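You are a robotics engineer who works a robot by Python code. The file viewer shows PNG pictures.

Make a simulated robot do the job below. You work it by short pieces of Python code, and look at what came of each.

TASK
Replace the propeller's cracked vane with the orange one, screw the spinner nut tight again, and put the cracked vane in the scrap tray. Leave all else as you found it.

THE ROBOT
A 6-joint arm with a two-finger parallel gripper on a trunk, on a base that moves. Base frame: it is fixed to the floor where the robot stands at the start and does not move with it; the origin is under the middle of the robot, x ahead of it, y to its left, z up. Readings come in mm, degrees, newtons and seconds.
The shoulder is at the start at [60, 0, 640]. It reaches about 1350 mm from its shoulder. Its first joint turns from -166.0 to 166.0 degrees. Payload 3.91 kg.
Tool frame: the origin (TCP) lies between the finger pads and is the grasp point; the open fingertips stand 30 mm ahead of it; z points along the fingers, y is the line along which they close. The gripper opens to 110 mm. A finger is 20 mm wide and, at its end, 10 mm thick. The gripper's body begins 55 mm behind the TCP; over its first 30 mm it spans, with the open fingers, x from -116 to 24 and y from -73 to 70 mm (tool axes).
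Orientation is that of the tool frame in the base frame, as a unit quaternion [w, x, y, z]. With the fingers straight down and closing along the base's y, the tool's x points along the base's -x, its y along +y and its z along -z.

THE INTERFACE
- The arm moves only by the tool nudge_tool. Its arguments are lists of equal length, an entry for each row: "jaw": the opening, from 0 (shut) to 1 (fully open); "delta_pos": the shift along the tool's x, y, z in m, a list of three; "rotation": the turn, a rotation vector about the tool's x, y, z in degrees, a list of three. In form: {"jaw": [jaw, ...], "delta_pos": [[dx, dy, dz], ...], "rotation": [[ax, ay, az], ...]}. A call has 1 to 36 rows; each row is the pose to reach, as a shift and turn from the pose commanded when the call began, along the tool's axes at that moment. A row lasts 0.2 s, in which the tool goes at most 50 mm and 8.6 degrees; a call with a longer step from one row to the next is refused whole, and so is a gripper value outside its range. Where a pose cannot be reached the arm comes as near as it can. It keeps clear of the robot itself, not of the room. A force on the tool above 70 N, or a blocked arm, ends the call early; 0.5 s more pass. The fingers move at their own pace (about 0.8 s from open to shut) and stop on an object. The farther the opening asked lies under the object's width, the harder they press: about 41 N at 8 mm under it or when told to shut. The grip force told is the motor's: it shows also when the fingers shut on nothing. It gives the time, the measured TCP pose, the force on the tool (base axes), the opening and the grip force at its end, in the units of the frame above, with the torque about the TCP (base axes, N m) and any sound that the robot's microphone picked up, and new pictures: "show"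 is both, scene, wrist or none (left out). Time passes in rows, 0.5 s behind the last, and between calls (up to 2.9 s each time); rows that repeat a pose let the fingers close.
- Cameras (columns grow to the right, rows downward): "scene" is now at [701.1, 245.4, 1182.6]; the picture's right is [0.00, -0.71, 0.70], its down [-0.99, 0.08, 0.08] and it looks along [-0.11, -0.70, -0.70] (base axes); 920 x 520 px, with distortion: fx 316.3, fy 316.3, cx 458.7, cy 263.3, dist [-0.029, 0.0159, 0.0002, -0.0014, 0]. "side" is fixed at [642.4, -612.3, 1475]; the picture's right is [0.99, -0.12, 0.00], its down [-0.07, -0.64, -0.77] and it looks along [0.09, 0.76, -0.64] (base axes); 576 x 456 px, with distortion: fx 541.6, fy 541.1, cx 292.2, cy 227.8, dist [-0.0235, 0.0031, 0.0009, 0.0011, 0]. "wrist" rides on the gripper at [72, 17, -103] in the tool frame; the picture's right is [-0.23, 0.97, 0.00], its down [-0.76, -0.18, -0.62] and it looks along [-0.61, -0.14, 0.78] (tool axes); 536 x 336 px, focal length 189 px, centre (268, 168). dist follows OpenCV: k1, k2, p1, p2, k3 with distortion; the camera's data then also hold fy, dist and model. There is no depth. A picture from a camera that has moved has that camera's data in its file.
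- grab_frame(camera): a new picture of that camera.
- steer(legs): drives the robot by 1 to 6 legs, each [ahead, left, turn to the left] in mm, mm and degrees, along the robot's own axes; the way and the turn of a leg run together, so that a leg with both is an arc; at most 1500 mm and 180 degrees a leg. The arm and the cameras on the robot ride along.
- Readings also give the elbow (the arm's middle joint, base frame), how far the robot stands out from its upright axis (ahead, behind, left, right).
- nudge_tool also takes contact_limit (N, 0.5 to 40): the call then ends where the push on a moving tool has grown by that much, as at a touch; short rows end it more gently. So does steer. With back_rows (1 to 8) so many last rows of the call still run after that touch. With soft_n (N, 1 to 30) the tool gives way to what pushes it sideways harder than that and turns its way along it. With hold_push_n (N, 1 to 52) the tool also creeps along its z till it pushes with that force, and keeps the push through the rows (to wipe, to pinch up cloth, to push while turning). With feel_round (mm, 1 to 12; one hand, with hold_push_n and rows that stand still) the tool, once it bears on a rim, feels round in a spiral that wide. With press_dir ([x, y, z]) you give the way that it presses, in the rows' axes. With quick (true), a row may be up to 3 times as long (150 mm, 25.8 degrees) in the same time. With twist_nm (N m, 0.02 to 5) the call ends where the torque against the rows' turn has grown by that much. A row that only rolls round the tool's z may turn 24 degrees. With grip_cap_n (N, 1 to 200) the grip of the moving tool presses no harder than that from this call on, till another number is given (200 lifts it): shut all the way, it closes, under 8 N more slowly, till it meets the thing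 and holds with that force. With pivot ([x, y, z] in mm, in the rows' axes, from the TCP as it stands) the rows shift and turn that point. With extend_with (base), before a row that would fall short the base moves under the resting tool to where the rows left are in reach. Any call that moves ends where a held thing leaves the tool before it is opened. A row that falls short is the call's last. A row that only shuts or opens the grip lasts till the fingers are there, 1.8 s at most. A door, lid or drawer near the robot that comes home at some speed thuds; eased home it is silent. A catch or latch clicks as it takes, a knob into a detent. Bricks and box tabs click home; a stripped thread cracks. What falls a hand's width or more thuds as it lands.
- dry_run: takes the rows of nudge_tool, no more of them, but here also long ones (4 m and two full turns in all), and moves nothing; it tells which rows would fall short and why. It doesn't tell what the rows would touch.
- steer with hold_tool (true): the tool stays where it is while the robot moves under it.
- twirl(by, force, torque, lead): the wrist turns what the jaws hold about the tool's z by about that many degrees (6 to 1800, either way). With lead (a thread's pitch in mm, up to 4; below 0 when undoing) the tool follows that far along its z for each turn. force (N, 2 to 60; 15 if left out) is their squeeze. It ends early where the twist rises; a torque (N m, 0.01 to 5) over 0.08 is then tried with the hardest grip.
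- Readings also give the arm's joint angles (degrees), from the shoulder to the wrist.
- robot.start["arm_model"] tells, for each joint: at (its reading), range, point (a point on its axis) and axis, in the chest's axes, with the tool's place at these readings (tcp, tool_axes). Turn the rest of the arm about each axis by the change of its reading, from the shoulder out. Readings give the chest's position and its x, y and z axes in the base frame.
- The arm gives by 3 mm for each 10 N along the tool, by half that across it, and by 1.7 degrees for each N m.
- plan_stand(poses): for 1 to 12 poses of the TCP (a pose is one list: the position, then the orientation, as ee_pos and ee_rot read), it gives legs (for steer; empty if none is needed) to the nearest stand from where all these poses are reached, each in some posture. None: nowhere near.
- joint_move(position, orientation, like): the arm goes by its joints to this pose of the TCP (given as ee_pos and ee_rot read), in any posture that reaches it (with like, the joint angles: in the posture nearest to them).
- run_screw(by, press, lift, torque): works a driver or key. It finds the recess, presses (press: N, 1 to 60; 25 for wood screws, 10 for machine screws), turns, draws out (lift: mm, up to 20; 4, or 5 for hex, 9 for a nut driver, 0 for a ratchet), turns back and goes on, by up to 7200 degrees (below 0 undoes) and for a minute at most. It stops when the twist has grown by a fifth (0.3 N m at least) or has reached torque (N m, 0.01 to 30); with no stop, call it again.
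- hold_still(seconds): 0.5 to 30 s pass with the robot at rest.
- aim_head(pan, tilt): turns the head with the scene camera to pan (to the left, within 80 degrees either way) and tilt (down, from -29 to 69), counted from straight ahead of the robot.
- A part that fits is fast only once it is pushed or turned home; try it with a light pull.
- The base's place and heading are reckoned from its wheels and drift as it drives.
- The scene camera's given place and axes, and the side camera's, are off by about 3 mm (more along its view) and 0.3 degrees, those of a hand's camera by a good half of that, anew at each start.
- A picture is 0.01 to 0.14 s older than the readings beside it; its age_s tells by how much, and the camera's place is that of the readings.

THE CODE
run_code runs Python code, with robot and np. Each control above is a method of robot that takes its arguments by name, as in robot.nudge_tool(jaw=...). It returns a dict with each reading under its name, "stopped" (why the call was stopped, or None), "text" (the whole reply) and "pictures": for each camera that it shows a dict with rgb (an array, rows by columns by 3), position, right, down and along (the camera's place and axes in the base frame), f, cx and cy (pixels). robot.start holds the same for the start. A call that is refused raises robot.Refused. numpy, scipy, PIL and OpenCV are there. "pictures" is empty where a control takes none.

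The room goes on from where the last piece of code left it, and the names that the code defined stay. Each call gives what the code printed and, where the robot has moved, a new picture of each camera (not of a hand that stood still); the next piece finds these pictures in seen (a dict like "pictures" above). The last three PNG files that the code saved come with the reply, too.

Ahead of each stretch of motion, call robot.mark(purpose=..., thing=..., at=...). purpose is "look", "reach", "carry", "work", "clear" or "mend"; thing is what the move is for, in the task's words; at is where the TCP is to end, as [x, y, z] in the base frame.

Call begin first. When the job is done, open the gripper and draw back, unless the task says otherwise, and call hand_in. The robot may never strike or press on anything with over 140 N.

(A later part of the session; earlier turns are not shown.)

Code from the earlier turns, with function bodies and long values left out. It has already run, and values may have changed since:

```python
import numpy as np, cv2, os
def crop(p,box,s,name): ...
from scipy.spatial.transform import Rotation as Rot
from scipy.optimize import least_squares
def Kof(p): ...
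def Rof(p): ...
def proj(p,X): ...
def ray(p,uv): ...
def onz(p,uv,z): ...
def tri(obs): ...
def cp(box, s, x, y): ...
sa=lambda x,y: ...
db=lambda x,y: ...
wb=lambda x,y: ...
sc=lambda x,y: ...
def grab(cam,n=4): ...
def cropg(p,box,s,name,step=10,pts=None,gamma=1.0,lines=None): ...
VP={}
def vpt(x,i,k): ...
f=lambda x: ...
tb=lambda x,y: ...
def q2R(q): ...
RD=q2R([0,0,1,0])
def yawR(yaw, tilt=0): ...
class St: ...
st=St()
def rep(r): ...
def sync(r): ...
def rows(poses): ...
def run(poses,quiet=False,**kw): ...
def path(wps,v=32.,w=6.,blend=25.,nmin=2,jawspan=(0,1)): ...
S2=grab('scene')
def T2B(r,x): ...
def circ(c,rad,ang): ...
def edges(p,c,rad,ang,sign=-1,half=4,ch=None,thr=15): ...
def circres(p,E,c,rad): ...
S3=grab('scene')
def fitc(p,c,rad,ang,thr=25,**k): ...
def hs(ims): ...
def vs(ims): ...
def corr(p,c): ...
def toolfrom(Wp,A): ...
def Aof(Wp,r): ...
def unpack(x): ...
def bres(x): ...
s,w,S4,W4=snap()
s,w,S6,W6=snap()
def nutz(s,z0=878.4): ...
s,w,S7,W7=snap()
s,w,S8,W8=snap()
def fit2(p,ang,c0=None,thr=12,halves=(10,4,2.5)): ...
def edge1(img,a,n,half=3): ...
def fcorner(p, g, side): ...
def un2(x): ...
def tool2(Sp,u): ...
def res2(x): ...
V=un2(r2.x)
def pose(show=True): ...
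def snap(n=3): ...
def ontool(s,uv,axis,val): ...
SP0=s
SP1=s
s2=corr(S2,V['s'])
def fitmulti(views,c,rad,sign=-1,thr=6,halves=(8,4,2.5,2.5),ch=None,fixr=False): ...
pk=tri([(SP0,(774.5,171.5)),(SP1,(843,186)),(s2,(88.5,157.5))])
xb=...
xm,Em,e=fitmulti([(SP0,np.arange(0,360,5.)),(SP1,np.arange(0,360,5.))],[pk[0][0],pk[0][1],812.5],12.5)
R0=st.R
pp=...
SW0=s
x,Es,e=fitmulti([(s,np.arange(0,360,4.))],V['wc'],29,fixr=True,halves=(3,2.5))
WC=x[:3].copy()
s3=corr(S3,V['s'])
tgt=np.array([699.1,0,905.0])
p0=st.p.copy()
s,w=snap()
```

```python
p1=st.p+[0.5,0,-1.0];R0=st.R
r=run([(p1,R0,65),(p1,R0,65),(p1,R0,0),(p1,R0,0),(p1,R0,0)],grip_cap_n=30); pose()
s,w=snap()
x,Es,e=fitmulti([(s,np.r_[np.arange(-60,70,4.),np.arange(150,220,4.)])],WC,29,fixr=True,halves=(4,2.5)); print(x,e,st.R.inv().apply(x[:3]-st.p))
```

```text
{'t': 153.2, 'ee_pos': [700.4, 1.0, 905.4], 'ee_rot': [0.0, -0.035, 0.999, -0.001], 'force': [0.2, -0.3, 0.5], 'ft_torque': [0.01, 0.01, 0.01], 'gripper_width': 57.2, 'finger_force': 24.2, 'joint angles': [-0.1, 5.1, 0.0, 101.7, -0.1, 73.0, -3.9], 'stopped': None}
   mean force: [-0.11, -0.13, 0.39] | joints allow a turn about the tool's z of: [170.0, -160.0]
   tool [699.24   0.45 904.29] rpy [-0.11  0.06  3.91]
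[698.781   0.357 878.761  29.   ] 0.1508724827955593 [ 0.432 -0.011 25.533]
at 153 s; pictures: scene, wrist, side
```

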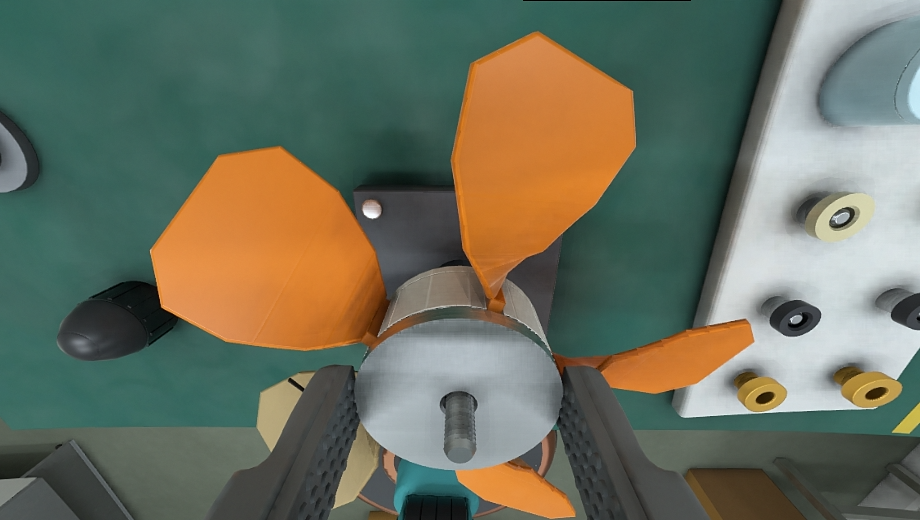

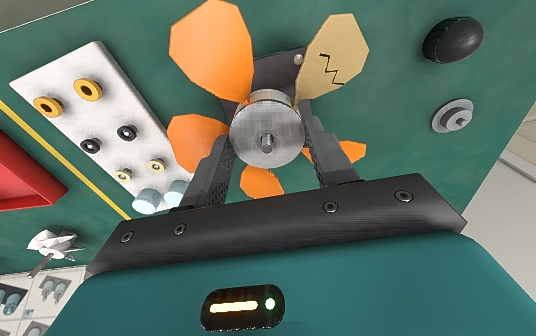

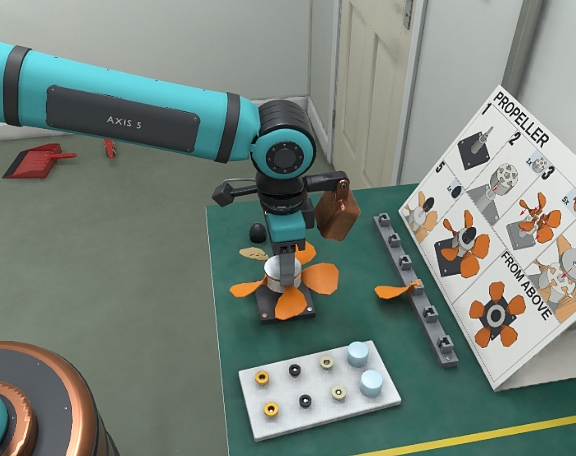

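```python
robot.mark(purpose='carry',thing='washer to the peg stand',at=[746.5,203.4,844])
p0=np.array([699.1,0.1,st.p[2]]);R0=st.R
r=run([(p0+[0,0,d],R0,0) for d in (2,6,11,16,21,26,30)],contact_limit=6); pose()
s,w=snap(); SL=s;WL=w
x,Es,e=fitmulti([(s,np.r_[np.arange(-60,70,4.),np.arange(150,220,4.)])],st.p+st.R.apply([.43,0,25.5]),29,fixr=True,halves=(4,2.5)); print(x,e,st.R.inv().apply(x[:3]-st.p))
```

```text
{'t': 155.1, 'ee_pos': [699.3, -2.4, 934.3], 'ee_rot': [0.0, -0.035, 0.999, -0.001], 'force': [0.9, -0.3, -0.3], 'ft_torque': [0.02, 0.0, -0.01], 'gripper_width': 57.2, 'finger_force': 24.2, 'joint angles': [0.1, 4.6, 0.0, 99.2, -0.1, 76.1, -4.0], 'stopped': None}
   joints allow a turn about the tool's z of: [170.0, -160.0]
   tool [698.82  -0.93 933.92] rpy [-0.07  0.09  3.91]
[698.392  -0.986 908.413  29.   ] 0.16273556285976484 [ 0.393  0.001 25.509]
at 155 s; pictures: scene, wrist, side
```

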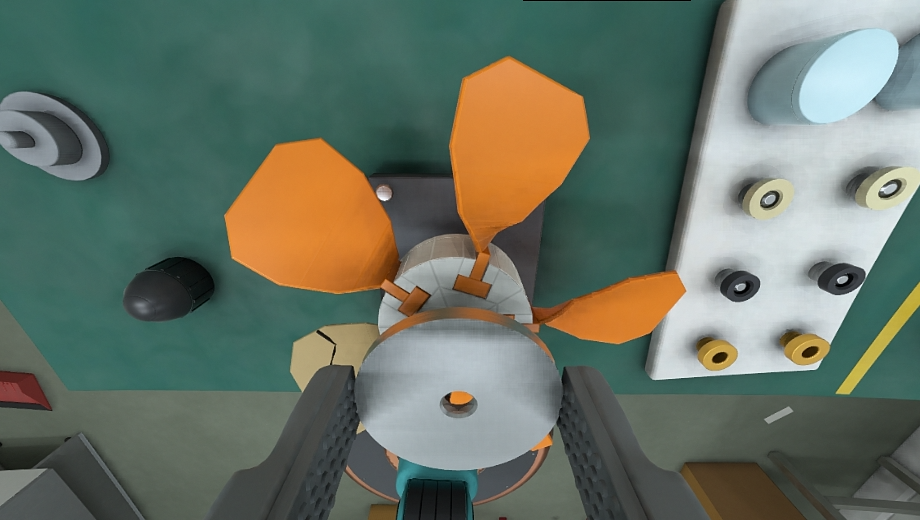

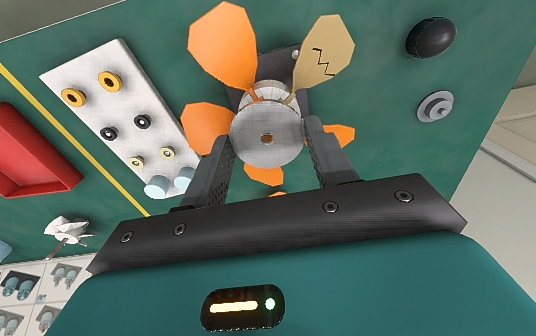

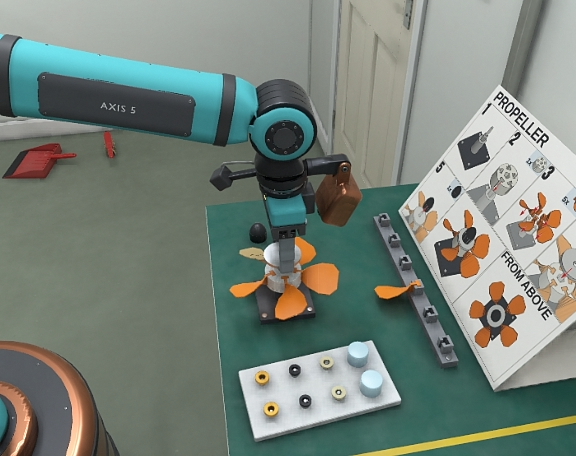

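```python
WT=st.R.inv().apply(x[:3]-st.p)
PEG=np.array([746.5,203.4])
Rw=yawR(-20); t=np.r_[PEG,0]-Rw.apply([WT[0],WT[1],0])
pp=path([(st.p+[3,12,8],yawR(3),0),([t[0]-5,t[1]-22,930],yawR(-18),0),([t[0],t[1],885],Rw,0),([t[0],t[1],856],Rw,0)],v=28,w=7,blend=18)
print(len(pp)); r=run(pp); pose()
s,w=snap()
x,Es,e=fitmulti([(s,-20+np.r_[np.arange(-60,70,4.),np.arange(150,220,4.)])],st.p+st.R.apply(WT),29,fixr=True,halves=(4,2.5)); print(x,e,st.R.inv().apply(x[:3]-st.p))
cropg(s,(340,260,580,490),4,'a.png',20,gamma=.8,lines=[proj(s,circ(np.r_[PEG,z],rr,np.arange(0,361,5.))) for z,rr in ((803.3,20),(813.85,12),(819.8,2.6))])
cropg(w,(215,80,325,190),8,'b.png',gamma=0.8,lines=[proj(w,circ(np.r_[PEG,z],rr,np.arange(0,361,5.))) for z,rr in ((803.3,20),(819.8,2.6))])
```

```text
13
{'t': 158.6, 'ee_pos': [747.4, 205.0, 855.9], 'ee_rot': [0.001, 0.171, 0.985, 0.002], 'force': [-0.2, 1.0, 0.3], 'ft_torque': [-0.03, -0.01, -0.01], 'gripper_width': 57.2, 'finger_force': 24.1, 'joint angles': [-16.6, 13.3, 0.0, 96.4, 0.1, 69.8, 36.1], 'stopped': None}
   joints allow a turn about the tool's z of: [130.0, -200.0]
   tool [746.3  204.71 856.48] rpy [  0.22  -0.03 -19.64]
[745.851 204.929 830.835  29.   ] 0.11915190783675716 [ 0.507 -0.046 25.647]
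at 159 s; pictures: scene, wrist, side, a.png, b.png
```

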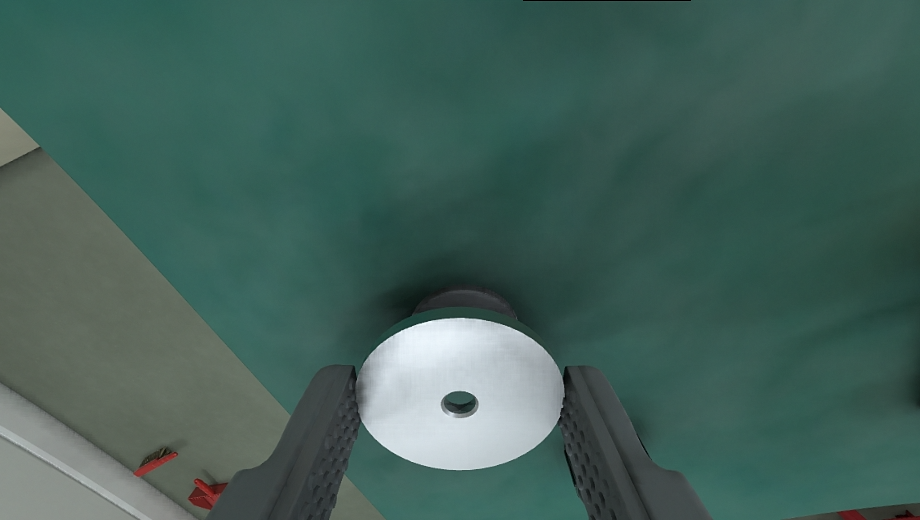

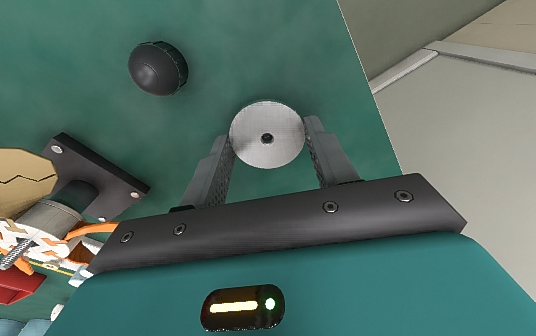

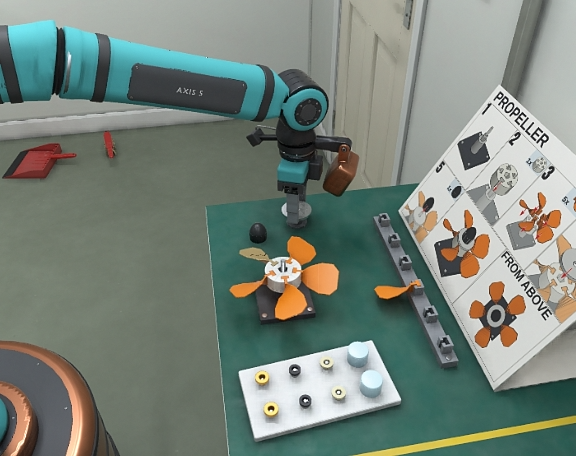

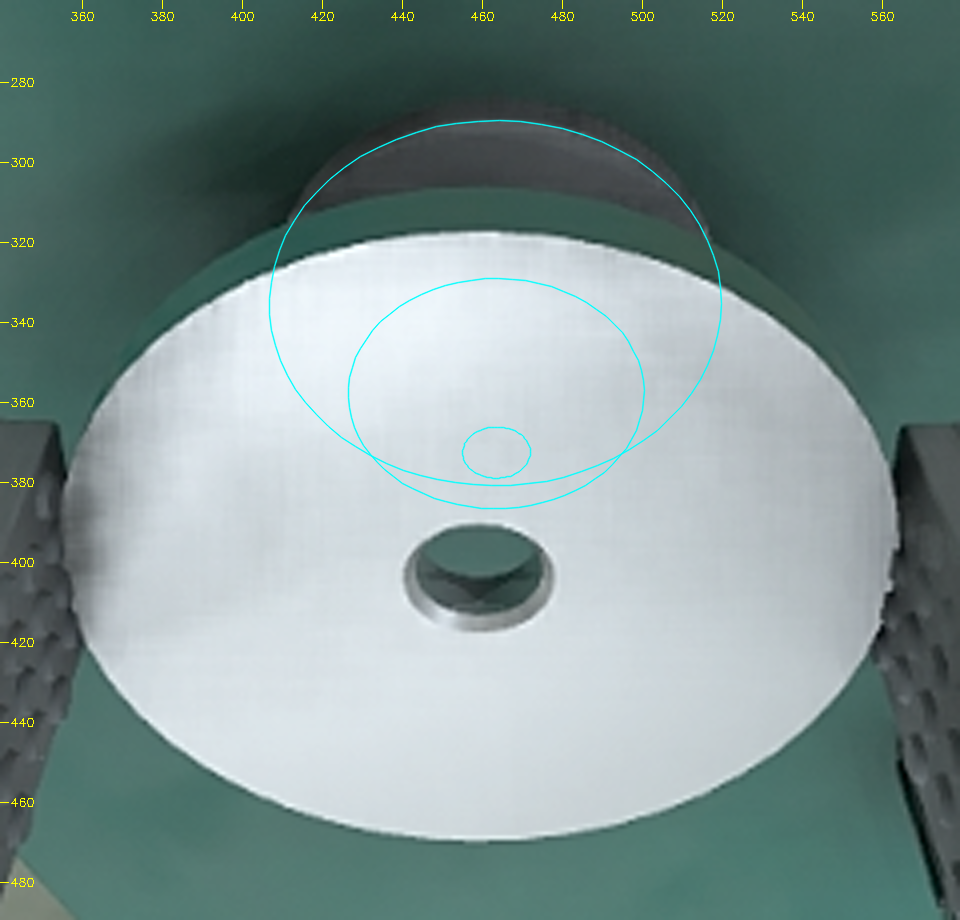

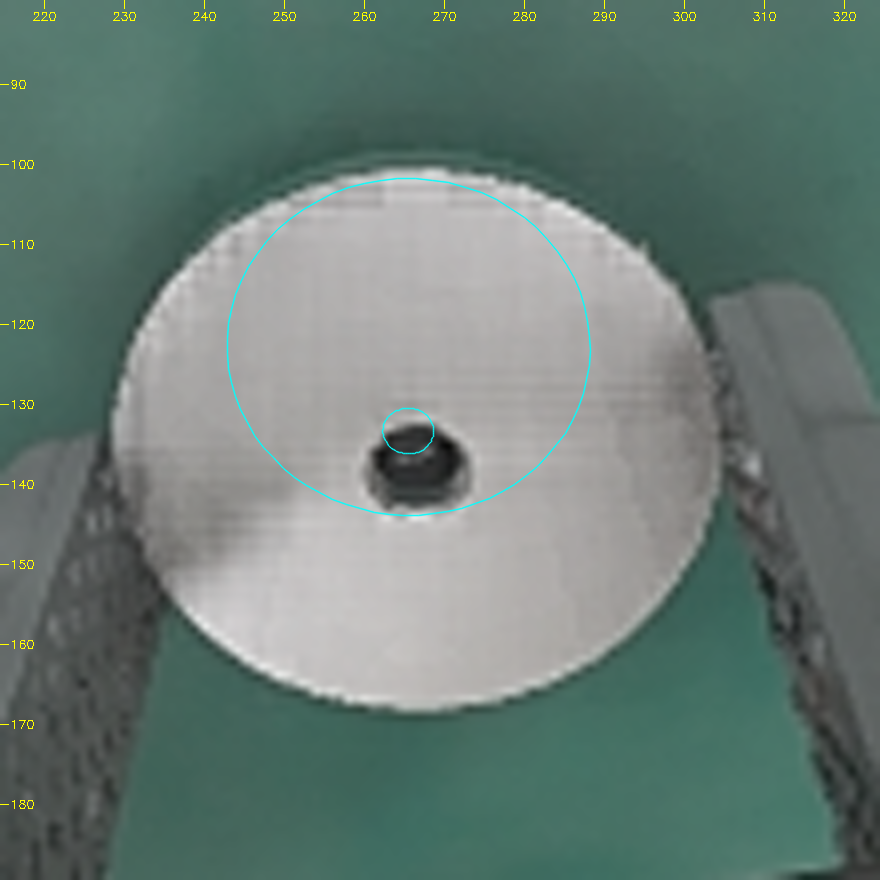

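```python
WT=st.R.inv().apply(x[:3]-st.p)
d=np.r_[PEG+[0,-0.2]-x[:2],0]; p0=st.p.copy(); R0=st.R
r=run([(p0+d*u+[0,0,-h],R0,0) for u,h in ((.7,2),(1,4),(1,6),(1,8),(1,10),(1,11.5),(1,13),(1,14.5),(1,16),(1,17))],contact_limit=3); pose()
s,w=snap()
x,Es,e=fitmulti([(s,-20+np.r_[np.arange(-60,70,4.),np.arange(150,220,4.)])],st.p+st.R.apply(WT),29,fixr=True,halves=(4,2.5)); print(x,e,st.R.inv().apply(x[:3]-st.p))
```

```text
{'t': 161.0, 'ee_pos': [748.7, 203.5, 846.2], 'ee_rot': [0.0, 0.171, 0.985, 0.002], 'force': [-2.2, 1.6, 1.6], 'ft_torque': [0.01, 0.06, 0.02], 'gripper_width': 57.2, 'finger_force': 23.8, 'joint angles': [-16.3, 13.7, 0.0, 97.2, 0.2, 68.8, 35.8], 'stopped': "stopped in row 10: the force on the tool changed by as much as was asked; the commanded pose now lies on the row's line, as far along as the tool got"}
   joints allow a turn about the tool's z of: [130.0, -200.0] | stopped in row 10: the force on the tool changed by as much as was asked; the commanded pose now lies on the row's line, as far along as the tool got
   tool [747.82 202.33 844.23] rpy [  0.19   0.1  -19.65]
[747.343 202.564 818.638  29.   ] 0.1400037555672362 [ 0.481 -0.029 25.597]
at 161 s; pictures: scene, wrist, side
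```

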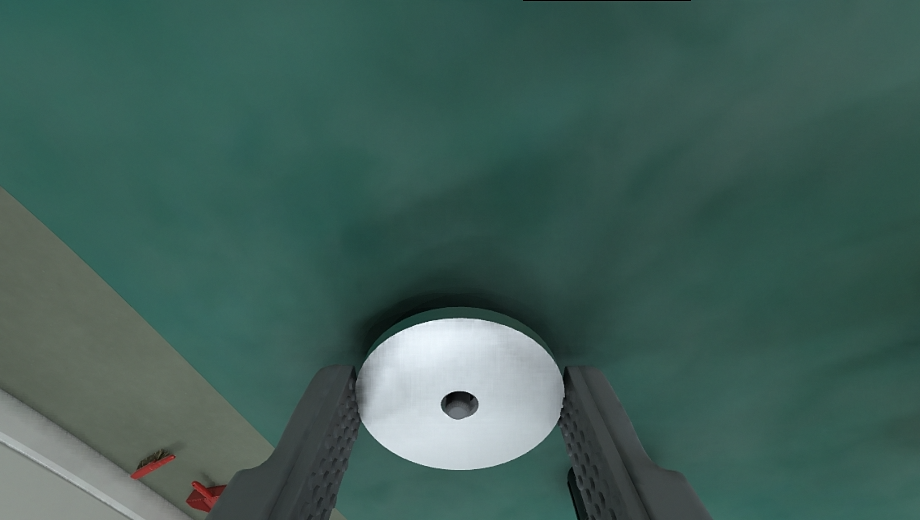

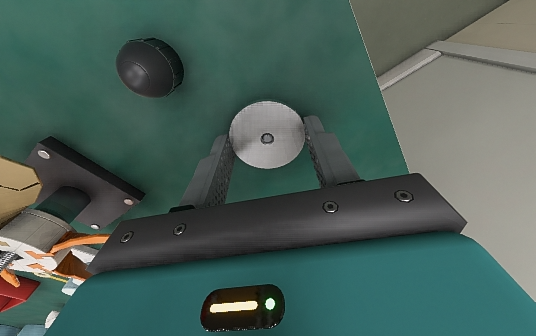

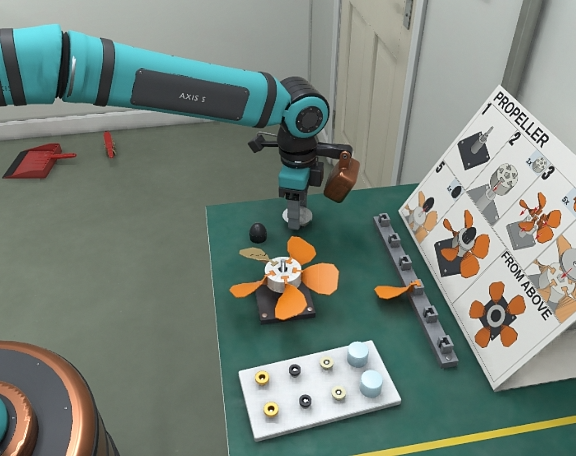

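```python
WPARK=x[:3].copy(); WPARK_T=(st.p.copy(),st.R)
cropg(SL,(370,225,550,335),7,'a.png',10,gamma=.9)
cropg(SW0,(435,30,625,295),4,'b.png',10,gamma=1)
cropg(SW0,(535,280,730,380),6,'c.png',10,gamma=1)
```

```text
at 161 s; pictures: a.png, b.png, c.png
```

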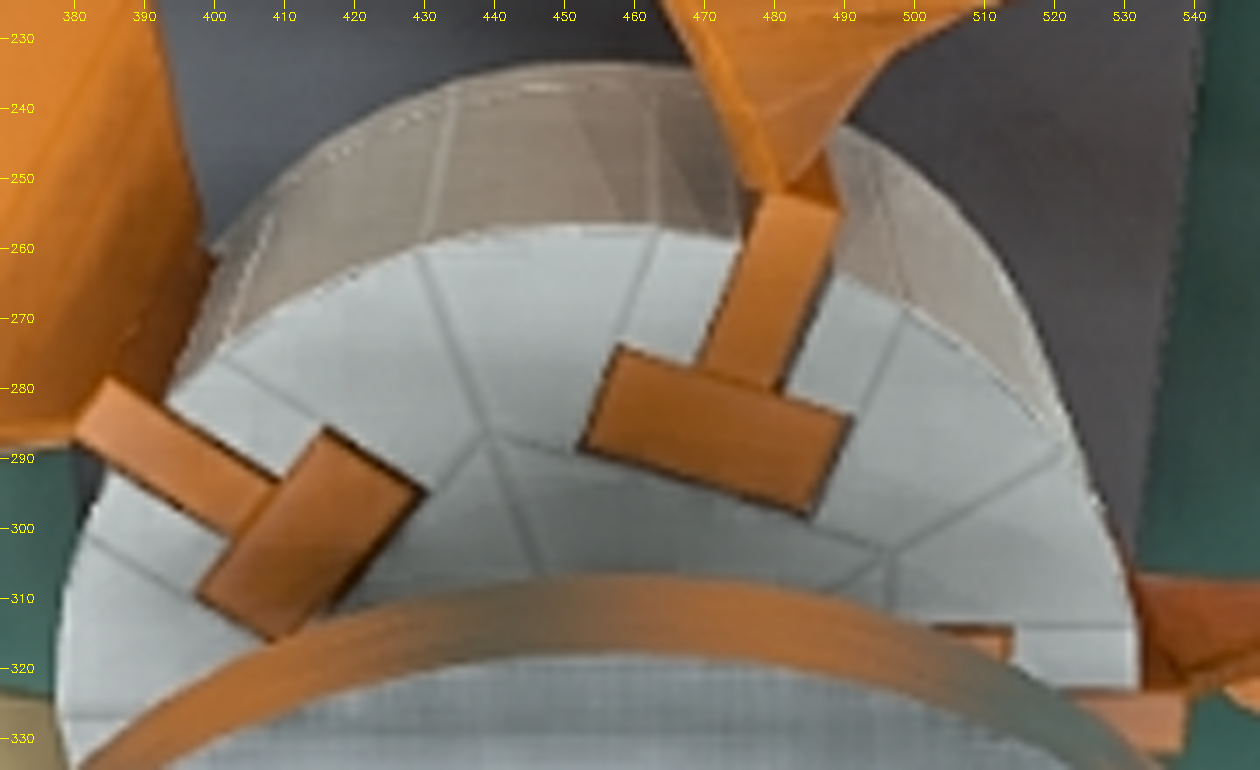

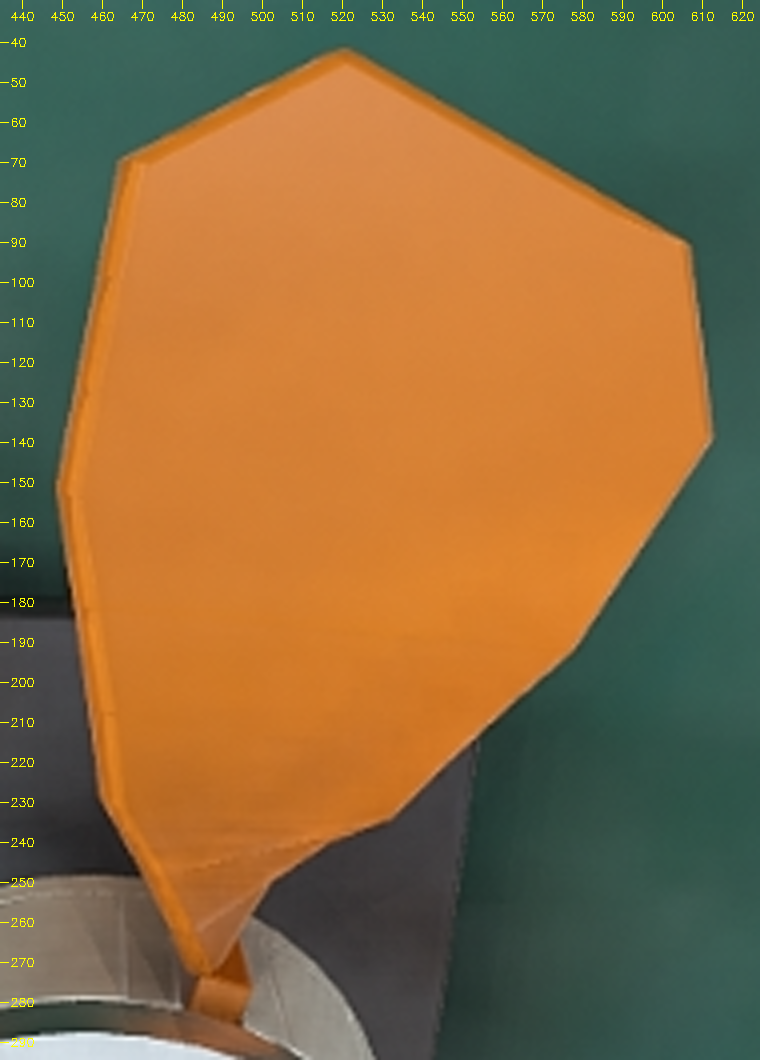

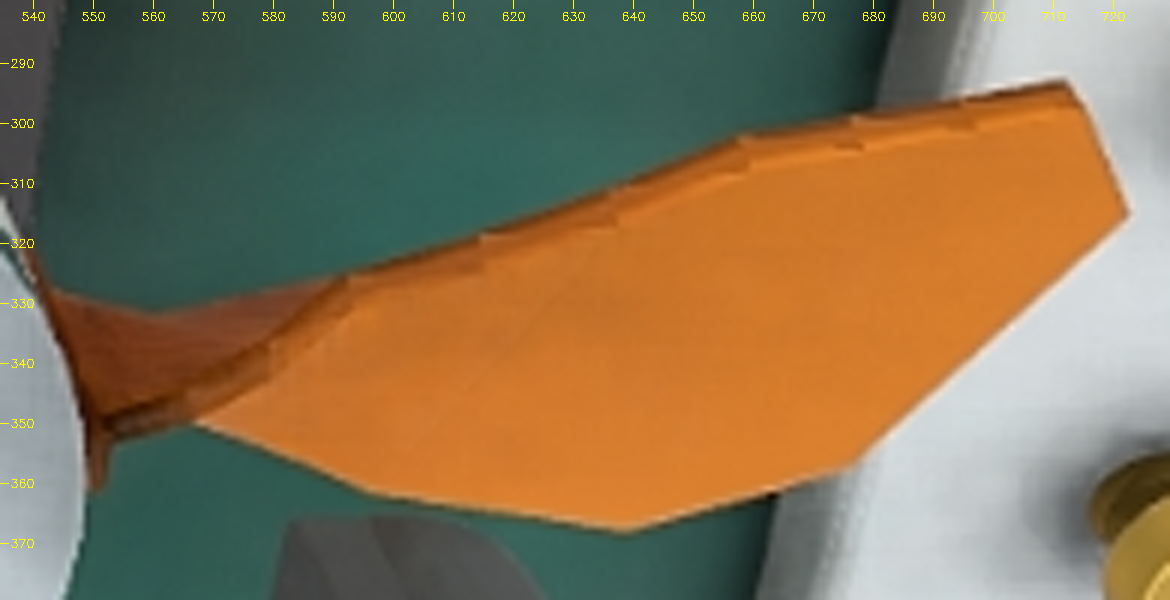

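```python
def vmask(p,tan=False):
    a=p['rgb'].astype(float); R_,G_,B_=a[...,0],a[...,1],a[...,2]
    return (R_-B_)/(R_+G_+B_+1)
def subedge(p,a,b,n_=14,half=3,t0=.12,t1=.88,img=None):
    a=np.array(a,float);b=np.array(b,float); d=(b-a)/np.linalg.norm(b-a); n=np.array([d[1],-d[0]])
    img=p['rgb'] if img is None else img
    P_=np.array([edge1(img,a+(b-a)*t,n,half)[0] for t in np.linspace(t0,t1,n_)])
    t=(P_-a)@d; e=(P_-a)@n
    rr=least_squares(lambda k:k[0]+k[1]*t-e,[np.median(e),0],loss='cauchy',f_scale=.3)
    return a+n*rr.x[0], d+n*rr.x[1]
def isect(L1,L2):
    t=np.linalg.solve(np.c_[L1[1],-L2[1]],L2[0]-L1[0]); return L1[0]+L1[1]*t[0]
def vframe(i,ang0,c): 
    a=np.radians(ang0+72*i); return np.array([[np.cos(a),np.sin(a),0],[-np.sin(a),np.cos(a),0],[0,0,1]]).T
s7=corr(S7,V['s']);s8=corr(S8,V['s']);s6=corr(S6,V['s'])
names=['R2','R3','R4','tipR','tipL','L4','L3','L2']
C0=np.array([699.09,0,874.])
def vpts(i,ang0=-14.4,M=None):
    F=vframe(i,ang0,C0); return np.array([C0+F@((VP[k]+[20,0,0]) if M is None else M[k]) for k in names])
OBS=[]
for nm,p,idx in (('s2',s2,(0,1,4)),('s3',s3,(0,1)),('SW0',SW0,(0,1)),('SL',SL,(0,1)),('s7',s7,(2,3)),('s8',s8,(2,3))):
    ch=np.repeat((255*np.clip(vmask(p)*2.5+.3,0,1))[...,None],3,2)
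    for i in idx:
        uv=proj(p,vpts(i))
        for half in (9,4):
            Ls=[subedge(p,uv[k],uv[k+1],half=half,img=ch) for k in range(7)]
            for k in range(1,7): uv[k]=isect(Ls[k-1],Ls[k])
        for k in range(1,7): OBS.append((nm,p,i,names[k],uv[k].copy()))
def vres(x):
    M={k:x[1+3*j:4+3*j] for j,k in enumerate(names[1:7])}
    return np.concatenate([proj(p,C0+vframe(i,x[0],C0)@M[k])[0]-uv for nm,p,i,k,uv in OBS])
rv=least_squares(vres,np.r_[-14.4,np.concatenate([VP[k]+[20,0,0] for k in names[1:7]])],loss='cauchy',f_scale=1.5)
print(rv.x[0]); VM={k:rv.x[1+3*j:4+3*j] for j,k in enumerate(names[1:7])}
for k in VM: print(k,VM[k].round(2))
print(np.abs(rv.fun).reshape(-1,12).max(1).round(1),np.median(np.abs(rv.fun)))
for a,b in (('R3','L3'),('R4','L4'),('tipR','tipL')):
    d=VM[a]-VM[b]; print(a,np.linalg.norm(d).round(2),np.degrees(np.arctan2(d[2],d[1])).round(1),((VM[a]+VM[b])/2).round(2))
cropg(s8,(180,20,730,370),2,'a.png',0,pts=[o[4] for o in OBS if o[0]=='s8'])
# T head corners on vanes 0 and 1
for uv in [(458,273.7),(491,284),(485,298),(452,288.5),(478.3,252),(490,255),(468.5,277),(480.5,280.7)]:
    print(uv,(vframe(0,rv.x[0],C0).T@(onz(SL,uv,874)-C0)).round(2))
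for uv in [(415.7,285.5),(430.5,295),(397.3,310),(385,278.3),(380,286)]:
    print(uv,(vframe(1,rv.x[0],C0).T@(onz(SL,uv,874)-C0)).round(2))
```

```text
-13.985452902190781
R3 [60.37 21.76  1.01]
R4 [78.48 23.54 -1.05]
tipR [88.58 13.16 -6.43]
tipL [ 87.93 -15.05 -17.35]
L4 [ 77.61 -24.98 -22.1 ]
L3 [ 59.38 -22.98 -23.14]
[0.7 1.7 1.8 1.1 1.  1.5 0.9 2.2 1.8 3.3 0.6 3.3 0.8] 0.31108312280306905
R3 50.85 28.4 [ 59.88  -0.61 -11.06]
R4 52.9 23.5 [ 78.04  -0.72 -11.57]
tipR 30.26 21.2 [ 88.25  -0.95 -11.89]
(458, 273.7) [21.8   6.25  0.  ]
(491, 284) [21.56 -5.96  0.  ]
(485, 298) [15.57 -5.92  0.  ]
(452, 288.5) [15.61  6.45  0.  ]
(478.3, 252) [31.6   2.33  0.  ]
(490, 255) [31.8  -1.76  0.  ]
(468.5, 277) [21.72  2.41  0.  ]
(480.5, 280.7) [21.65 -2.03  0.  ]
(415.7, 285.5) [21.92 -6.33  0.  ]
(430.5, 295) [15.59 -6.2   0.  ]
(397.3, 310) [21.82  6.18  0.  ]
(385, 278.3) [32.06 -2.44  0.  ]
(380, 286) [31.93  1.23  0.  ]
at 161 s; pictures: a.png
```

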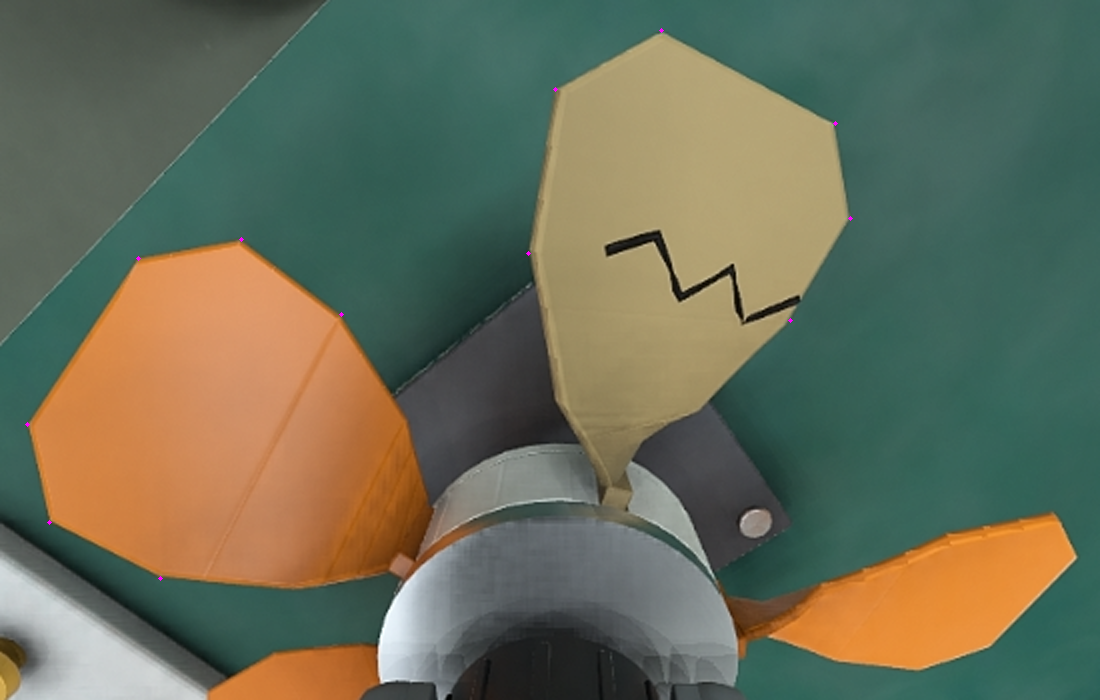

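```python
# re-centre the model so that the blade is symmetric about t=0
ANG0=rv.x[0]-0.56
Fz=Rot.from_euler('z',0.56,degrees=True); VM={k:Fz.apply(v) for k,v in VM.items()}
VM['R2']=np.array([42.3,12.6,0.1]);VM['L2']=np.array([42.,-12.8,-21.5])
def vfit(ob,p0,R0,prior=(3,3,3,3,3,3),full=False):
    """pose of a vane (its hub-frame origin p, axes R) from corner observations"""
    cen=np.array([60,0,-11.])
    def pr(x):
        R=R0*Rot.from_rotvec(np.radians(x[3:])); return p0+R0.apply(cen+x[:3])-R.apply(cen),R
    def f(x):
        p_,R=pr(x); return np.r_[np.concatenate([(proj(p,p_+R.apply(VM[k]))[0]-uv)/sg for p,k,uv,sg in ob]),x/np.array(prior)]
    rr=least_squares(f,np.zeros(6),loss='cauchy',f_scale=2.); return (*pr(rr.x),rr)
RV2=Rot.from_euler('z',ANG0+144,degrees=True)
pv,Rv,rr=vfit([(p,k,uv,.7) for nm,p,i,k,uv in OBS if i==2],C0,RV2); print(rr.x.round(2))
TILT=24.5; GH=5.5; GR=70.
def gripfor(pv,Rv,back=0):
    Rt=Rv*Rot.from_euler('z',-180,degrees=True)*RD*Rot.from_euler('x',TILT,degrees=True)
    return pv+Rv.apply([GR,0,-11.4])+Rt.apply([0,0,-(30-GH)-back]),Rt
g,Rg=gripfor(C0,RV2); gp,_=gripfor(C0,RV2,20); print(g,gp)
robot.mark(purpose='clear',thing='washer',at=(st.p+[0,0,45]).round().tolist())
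p0=st.p.copy();R0=st.R
r=run([(p0,R0,68),(p0,R0,68)],quiet=True)
robot.mark(purpose='reach',thing='cracked vane',at=g.round(1).tolist())
pp=path([(p0+[0,0,45],R0,68),([705,130,945],yawR(-42,17),66),(gripfor(C0,RV2,50)[0],Rg,64),(gp,Rg,64)],v=28,w=7,blend=18)
print(len(pp),robot.dry_run(**rows(pp))['text']); r=run(pp); pose()
s,w=snap(); SV0=s
```

```text
[ 0.06 -0.09 -0.37 -0.21 -0.34  0.19]
[662.452  60.505 884.894] [668.856  65.776 903.093]
12 every row is in reach
{'t': 164.6, 'ee_pos': [668.7, 64.6, 902.3], 'ee_rot': [-0.09, 0.418, 0.883, -0.192], 'force': [-0.8, -0.4, 0.5], 'ft_torque': [0.01, 0.0, 0.0], 'gripper_width': 64.3, 'finger_force': 0.0, 'joint angles': [-10.0, 9.6, 0.0, 98.3, -11.9, 93.4, 62.2], 'stopped': None}
   joints allow a turn about the tool's z of: [110.0, -230.0]
   tool [667.35  64.61 902.54] rpy [-24.48  -0.18 -50.67]
at 165 s; pictures: scene, wrist, side
```

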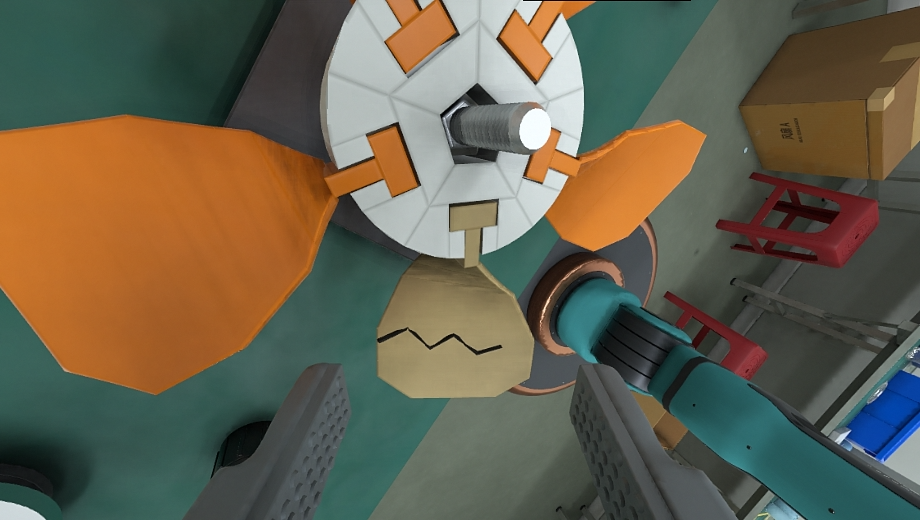

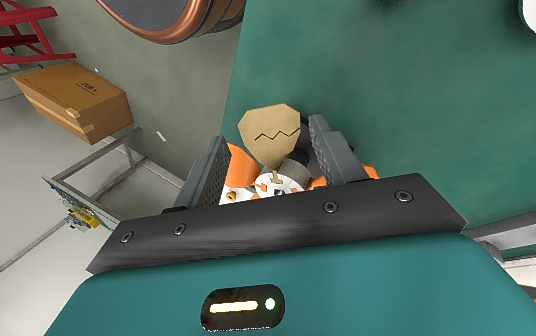

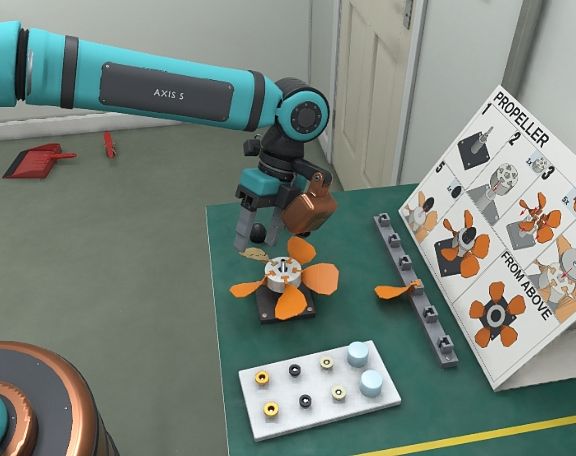

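```python
TH=np.array([[15.65,6,0],[21.65,6,0],[21.65,2,0],[31.8,2,0],[31.8,-2,0],[21.65,-2,0],[21.65,-6,0],[15.65,-6,0],[15.65,6,0]])
def vlines(p,pv,Rv,bottom=False):
    L=[proj(p,pv+Rv.apply(np.array([VM[k] for k in names]))),proj(p,pv+Rv.apply(TH))]
    if bottom: L.append(proj(p,pv+Rv.apply(TH+[0,0,-22])))
    return L
cropg(s,(365,180,555,410),5,'a.png',10,lines=vlines(s,C0,RV2))
cropg(s,(425,185,525,285),11,'b.png',10)
```

```text
at 165 s; pictures: a.png, b.png
```

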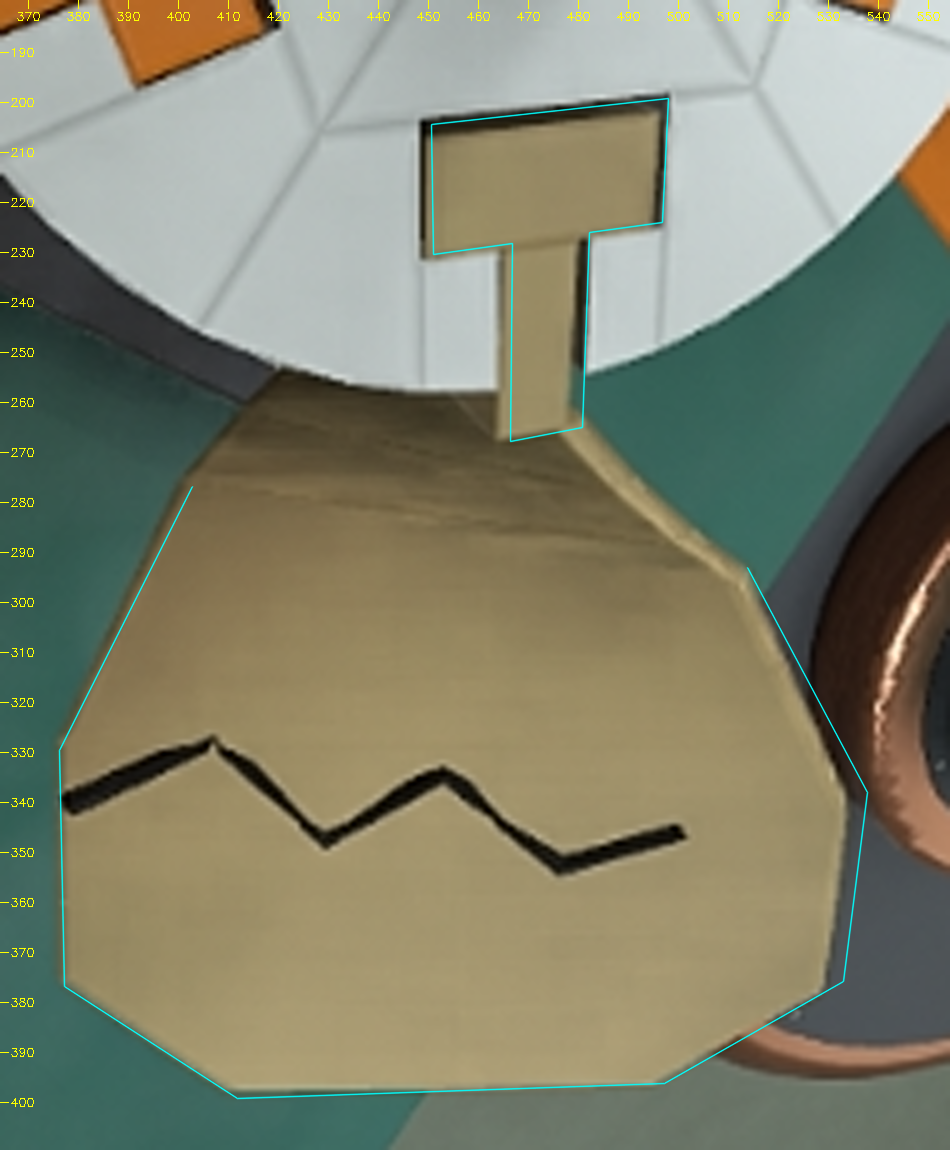

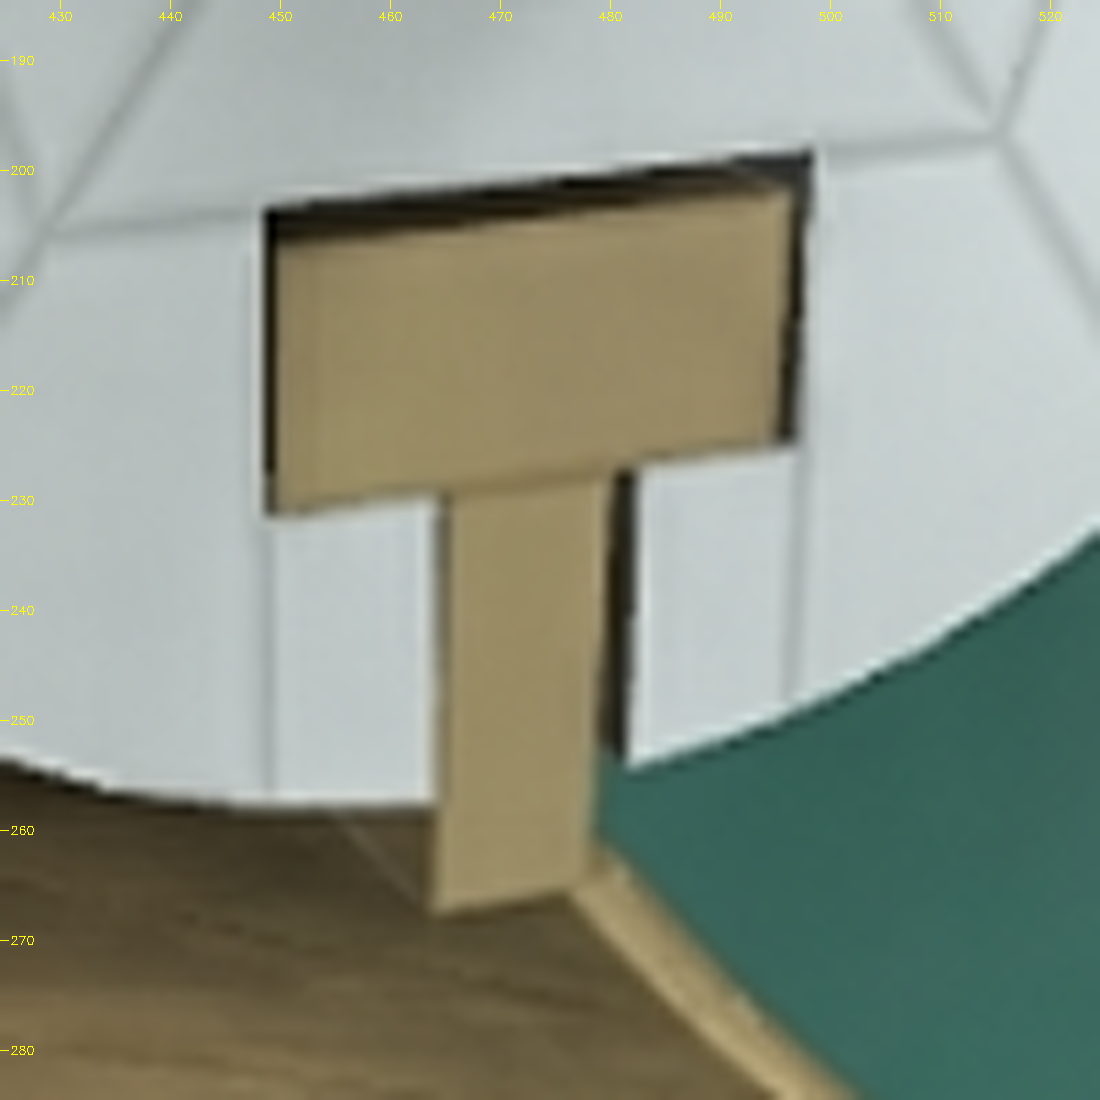

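```python
gt=g+Rg.apply([0,0.7,0]); p0=st.p.copy()
r=run([(p0+(gt-p0)*u,Rg,62) for u in (.2,.45,.7,.88,.97,1,1)],contact_limit=4); pose()
s,w=snap(); SV1=s
print('err in tool',Rg.inv().apply(st.p-gt),(Rg.inv()*st.R).as_rotvec(degrees=True))
cropg(s,(320,170,600,520),3.2,'a.png',20,lines=vlines(s,C0,RV2))
cropg(w,(205,85,335,200),8,'b.png',10,lines=vlines(w,C0,RV2))
```

```text
{'t': 166.2, 'ee_pos': [664.4, 61.8, 885.2], 'ee_rot': [-0.09, 0.418, 0.883, -0.192], 'force': [-0.5, 0.4, 0.8], 'ft_torque': [0.03, 0.03, -0.03], 'gripper_width': 61.3, 'finger_force': 0.1, 'joint angles': [-9.9, 9.7, 0.0, 100.1, -12.0, 91.5, 62.4], 'stopped': None}
   joints allow a turn about the tool's z of: [110.0, -230.0]
   tool [663.71  61.57 885.25] rpy [-24.54  -0.18 -50.66]
err in tool [ 0.023  0.654 -1.014] [ 0.036 -0.122  0.178]
at 166 s; pictures: scene, wrist, side, a.png, b.png
```

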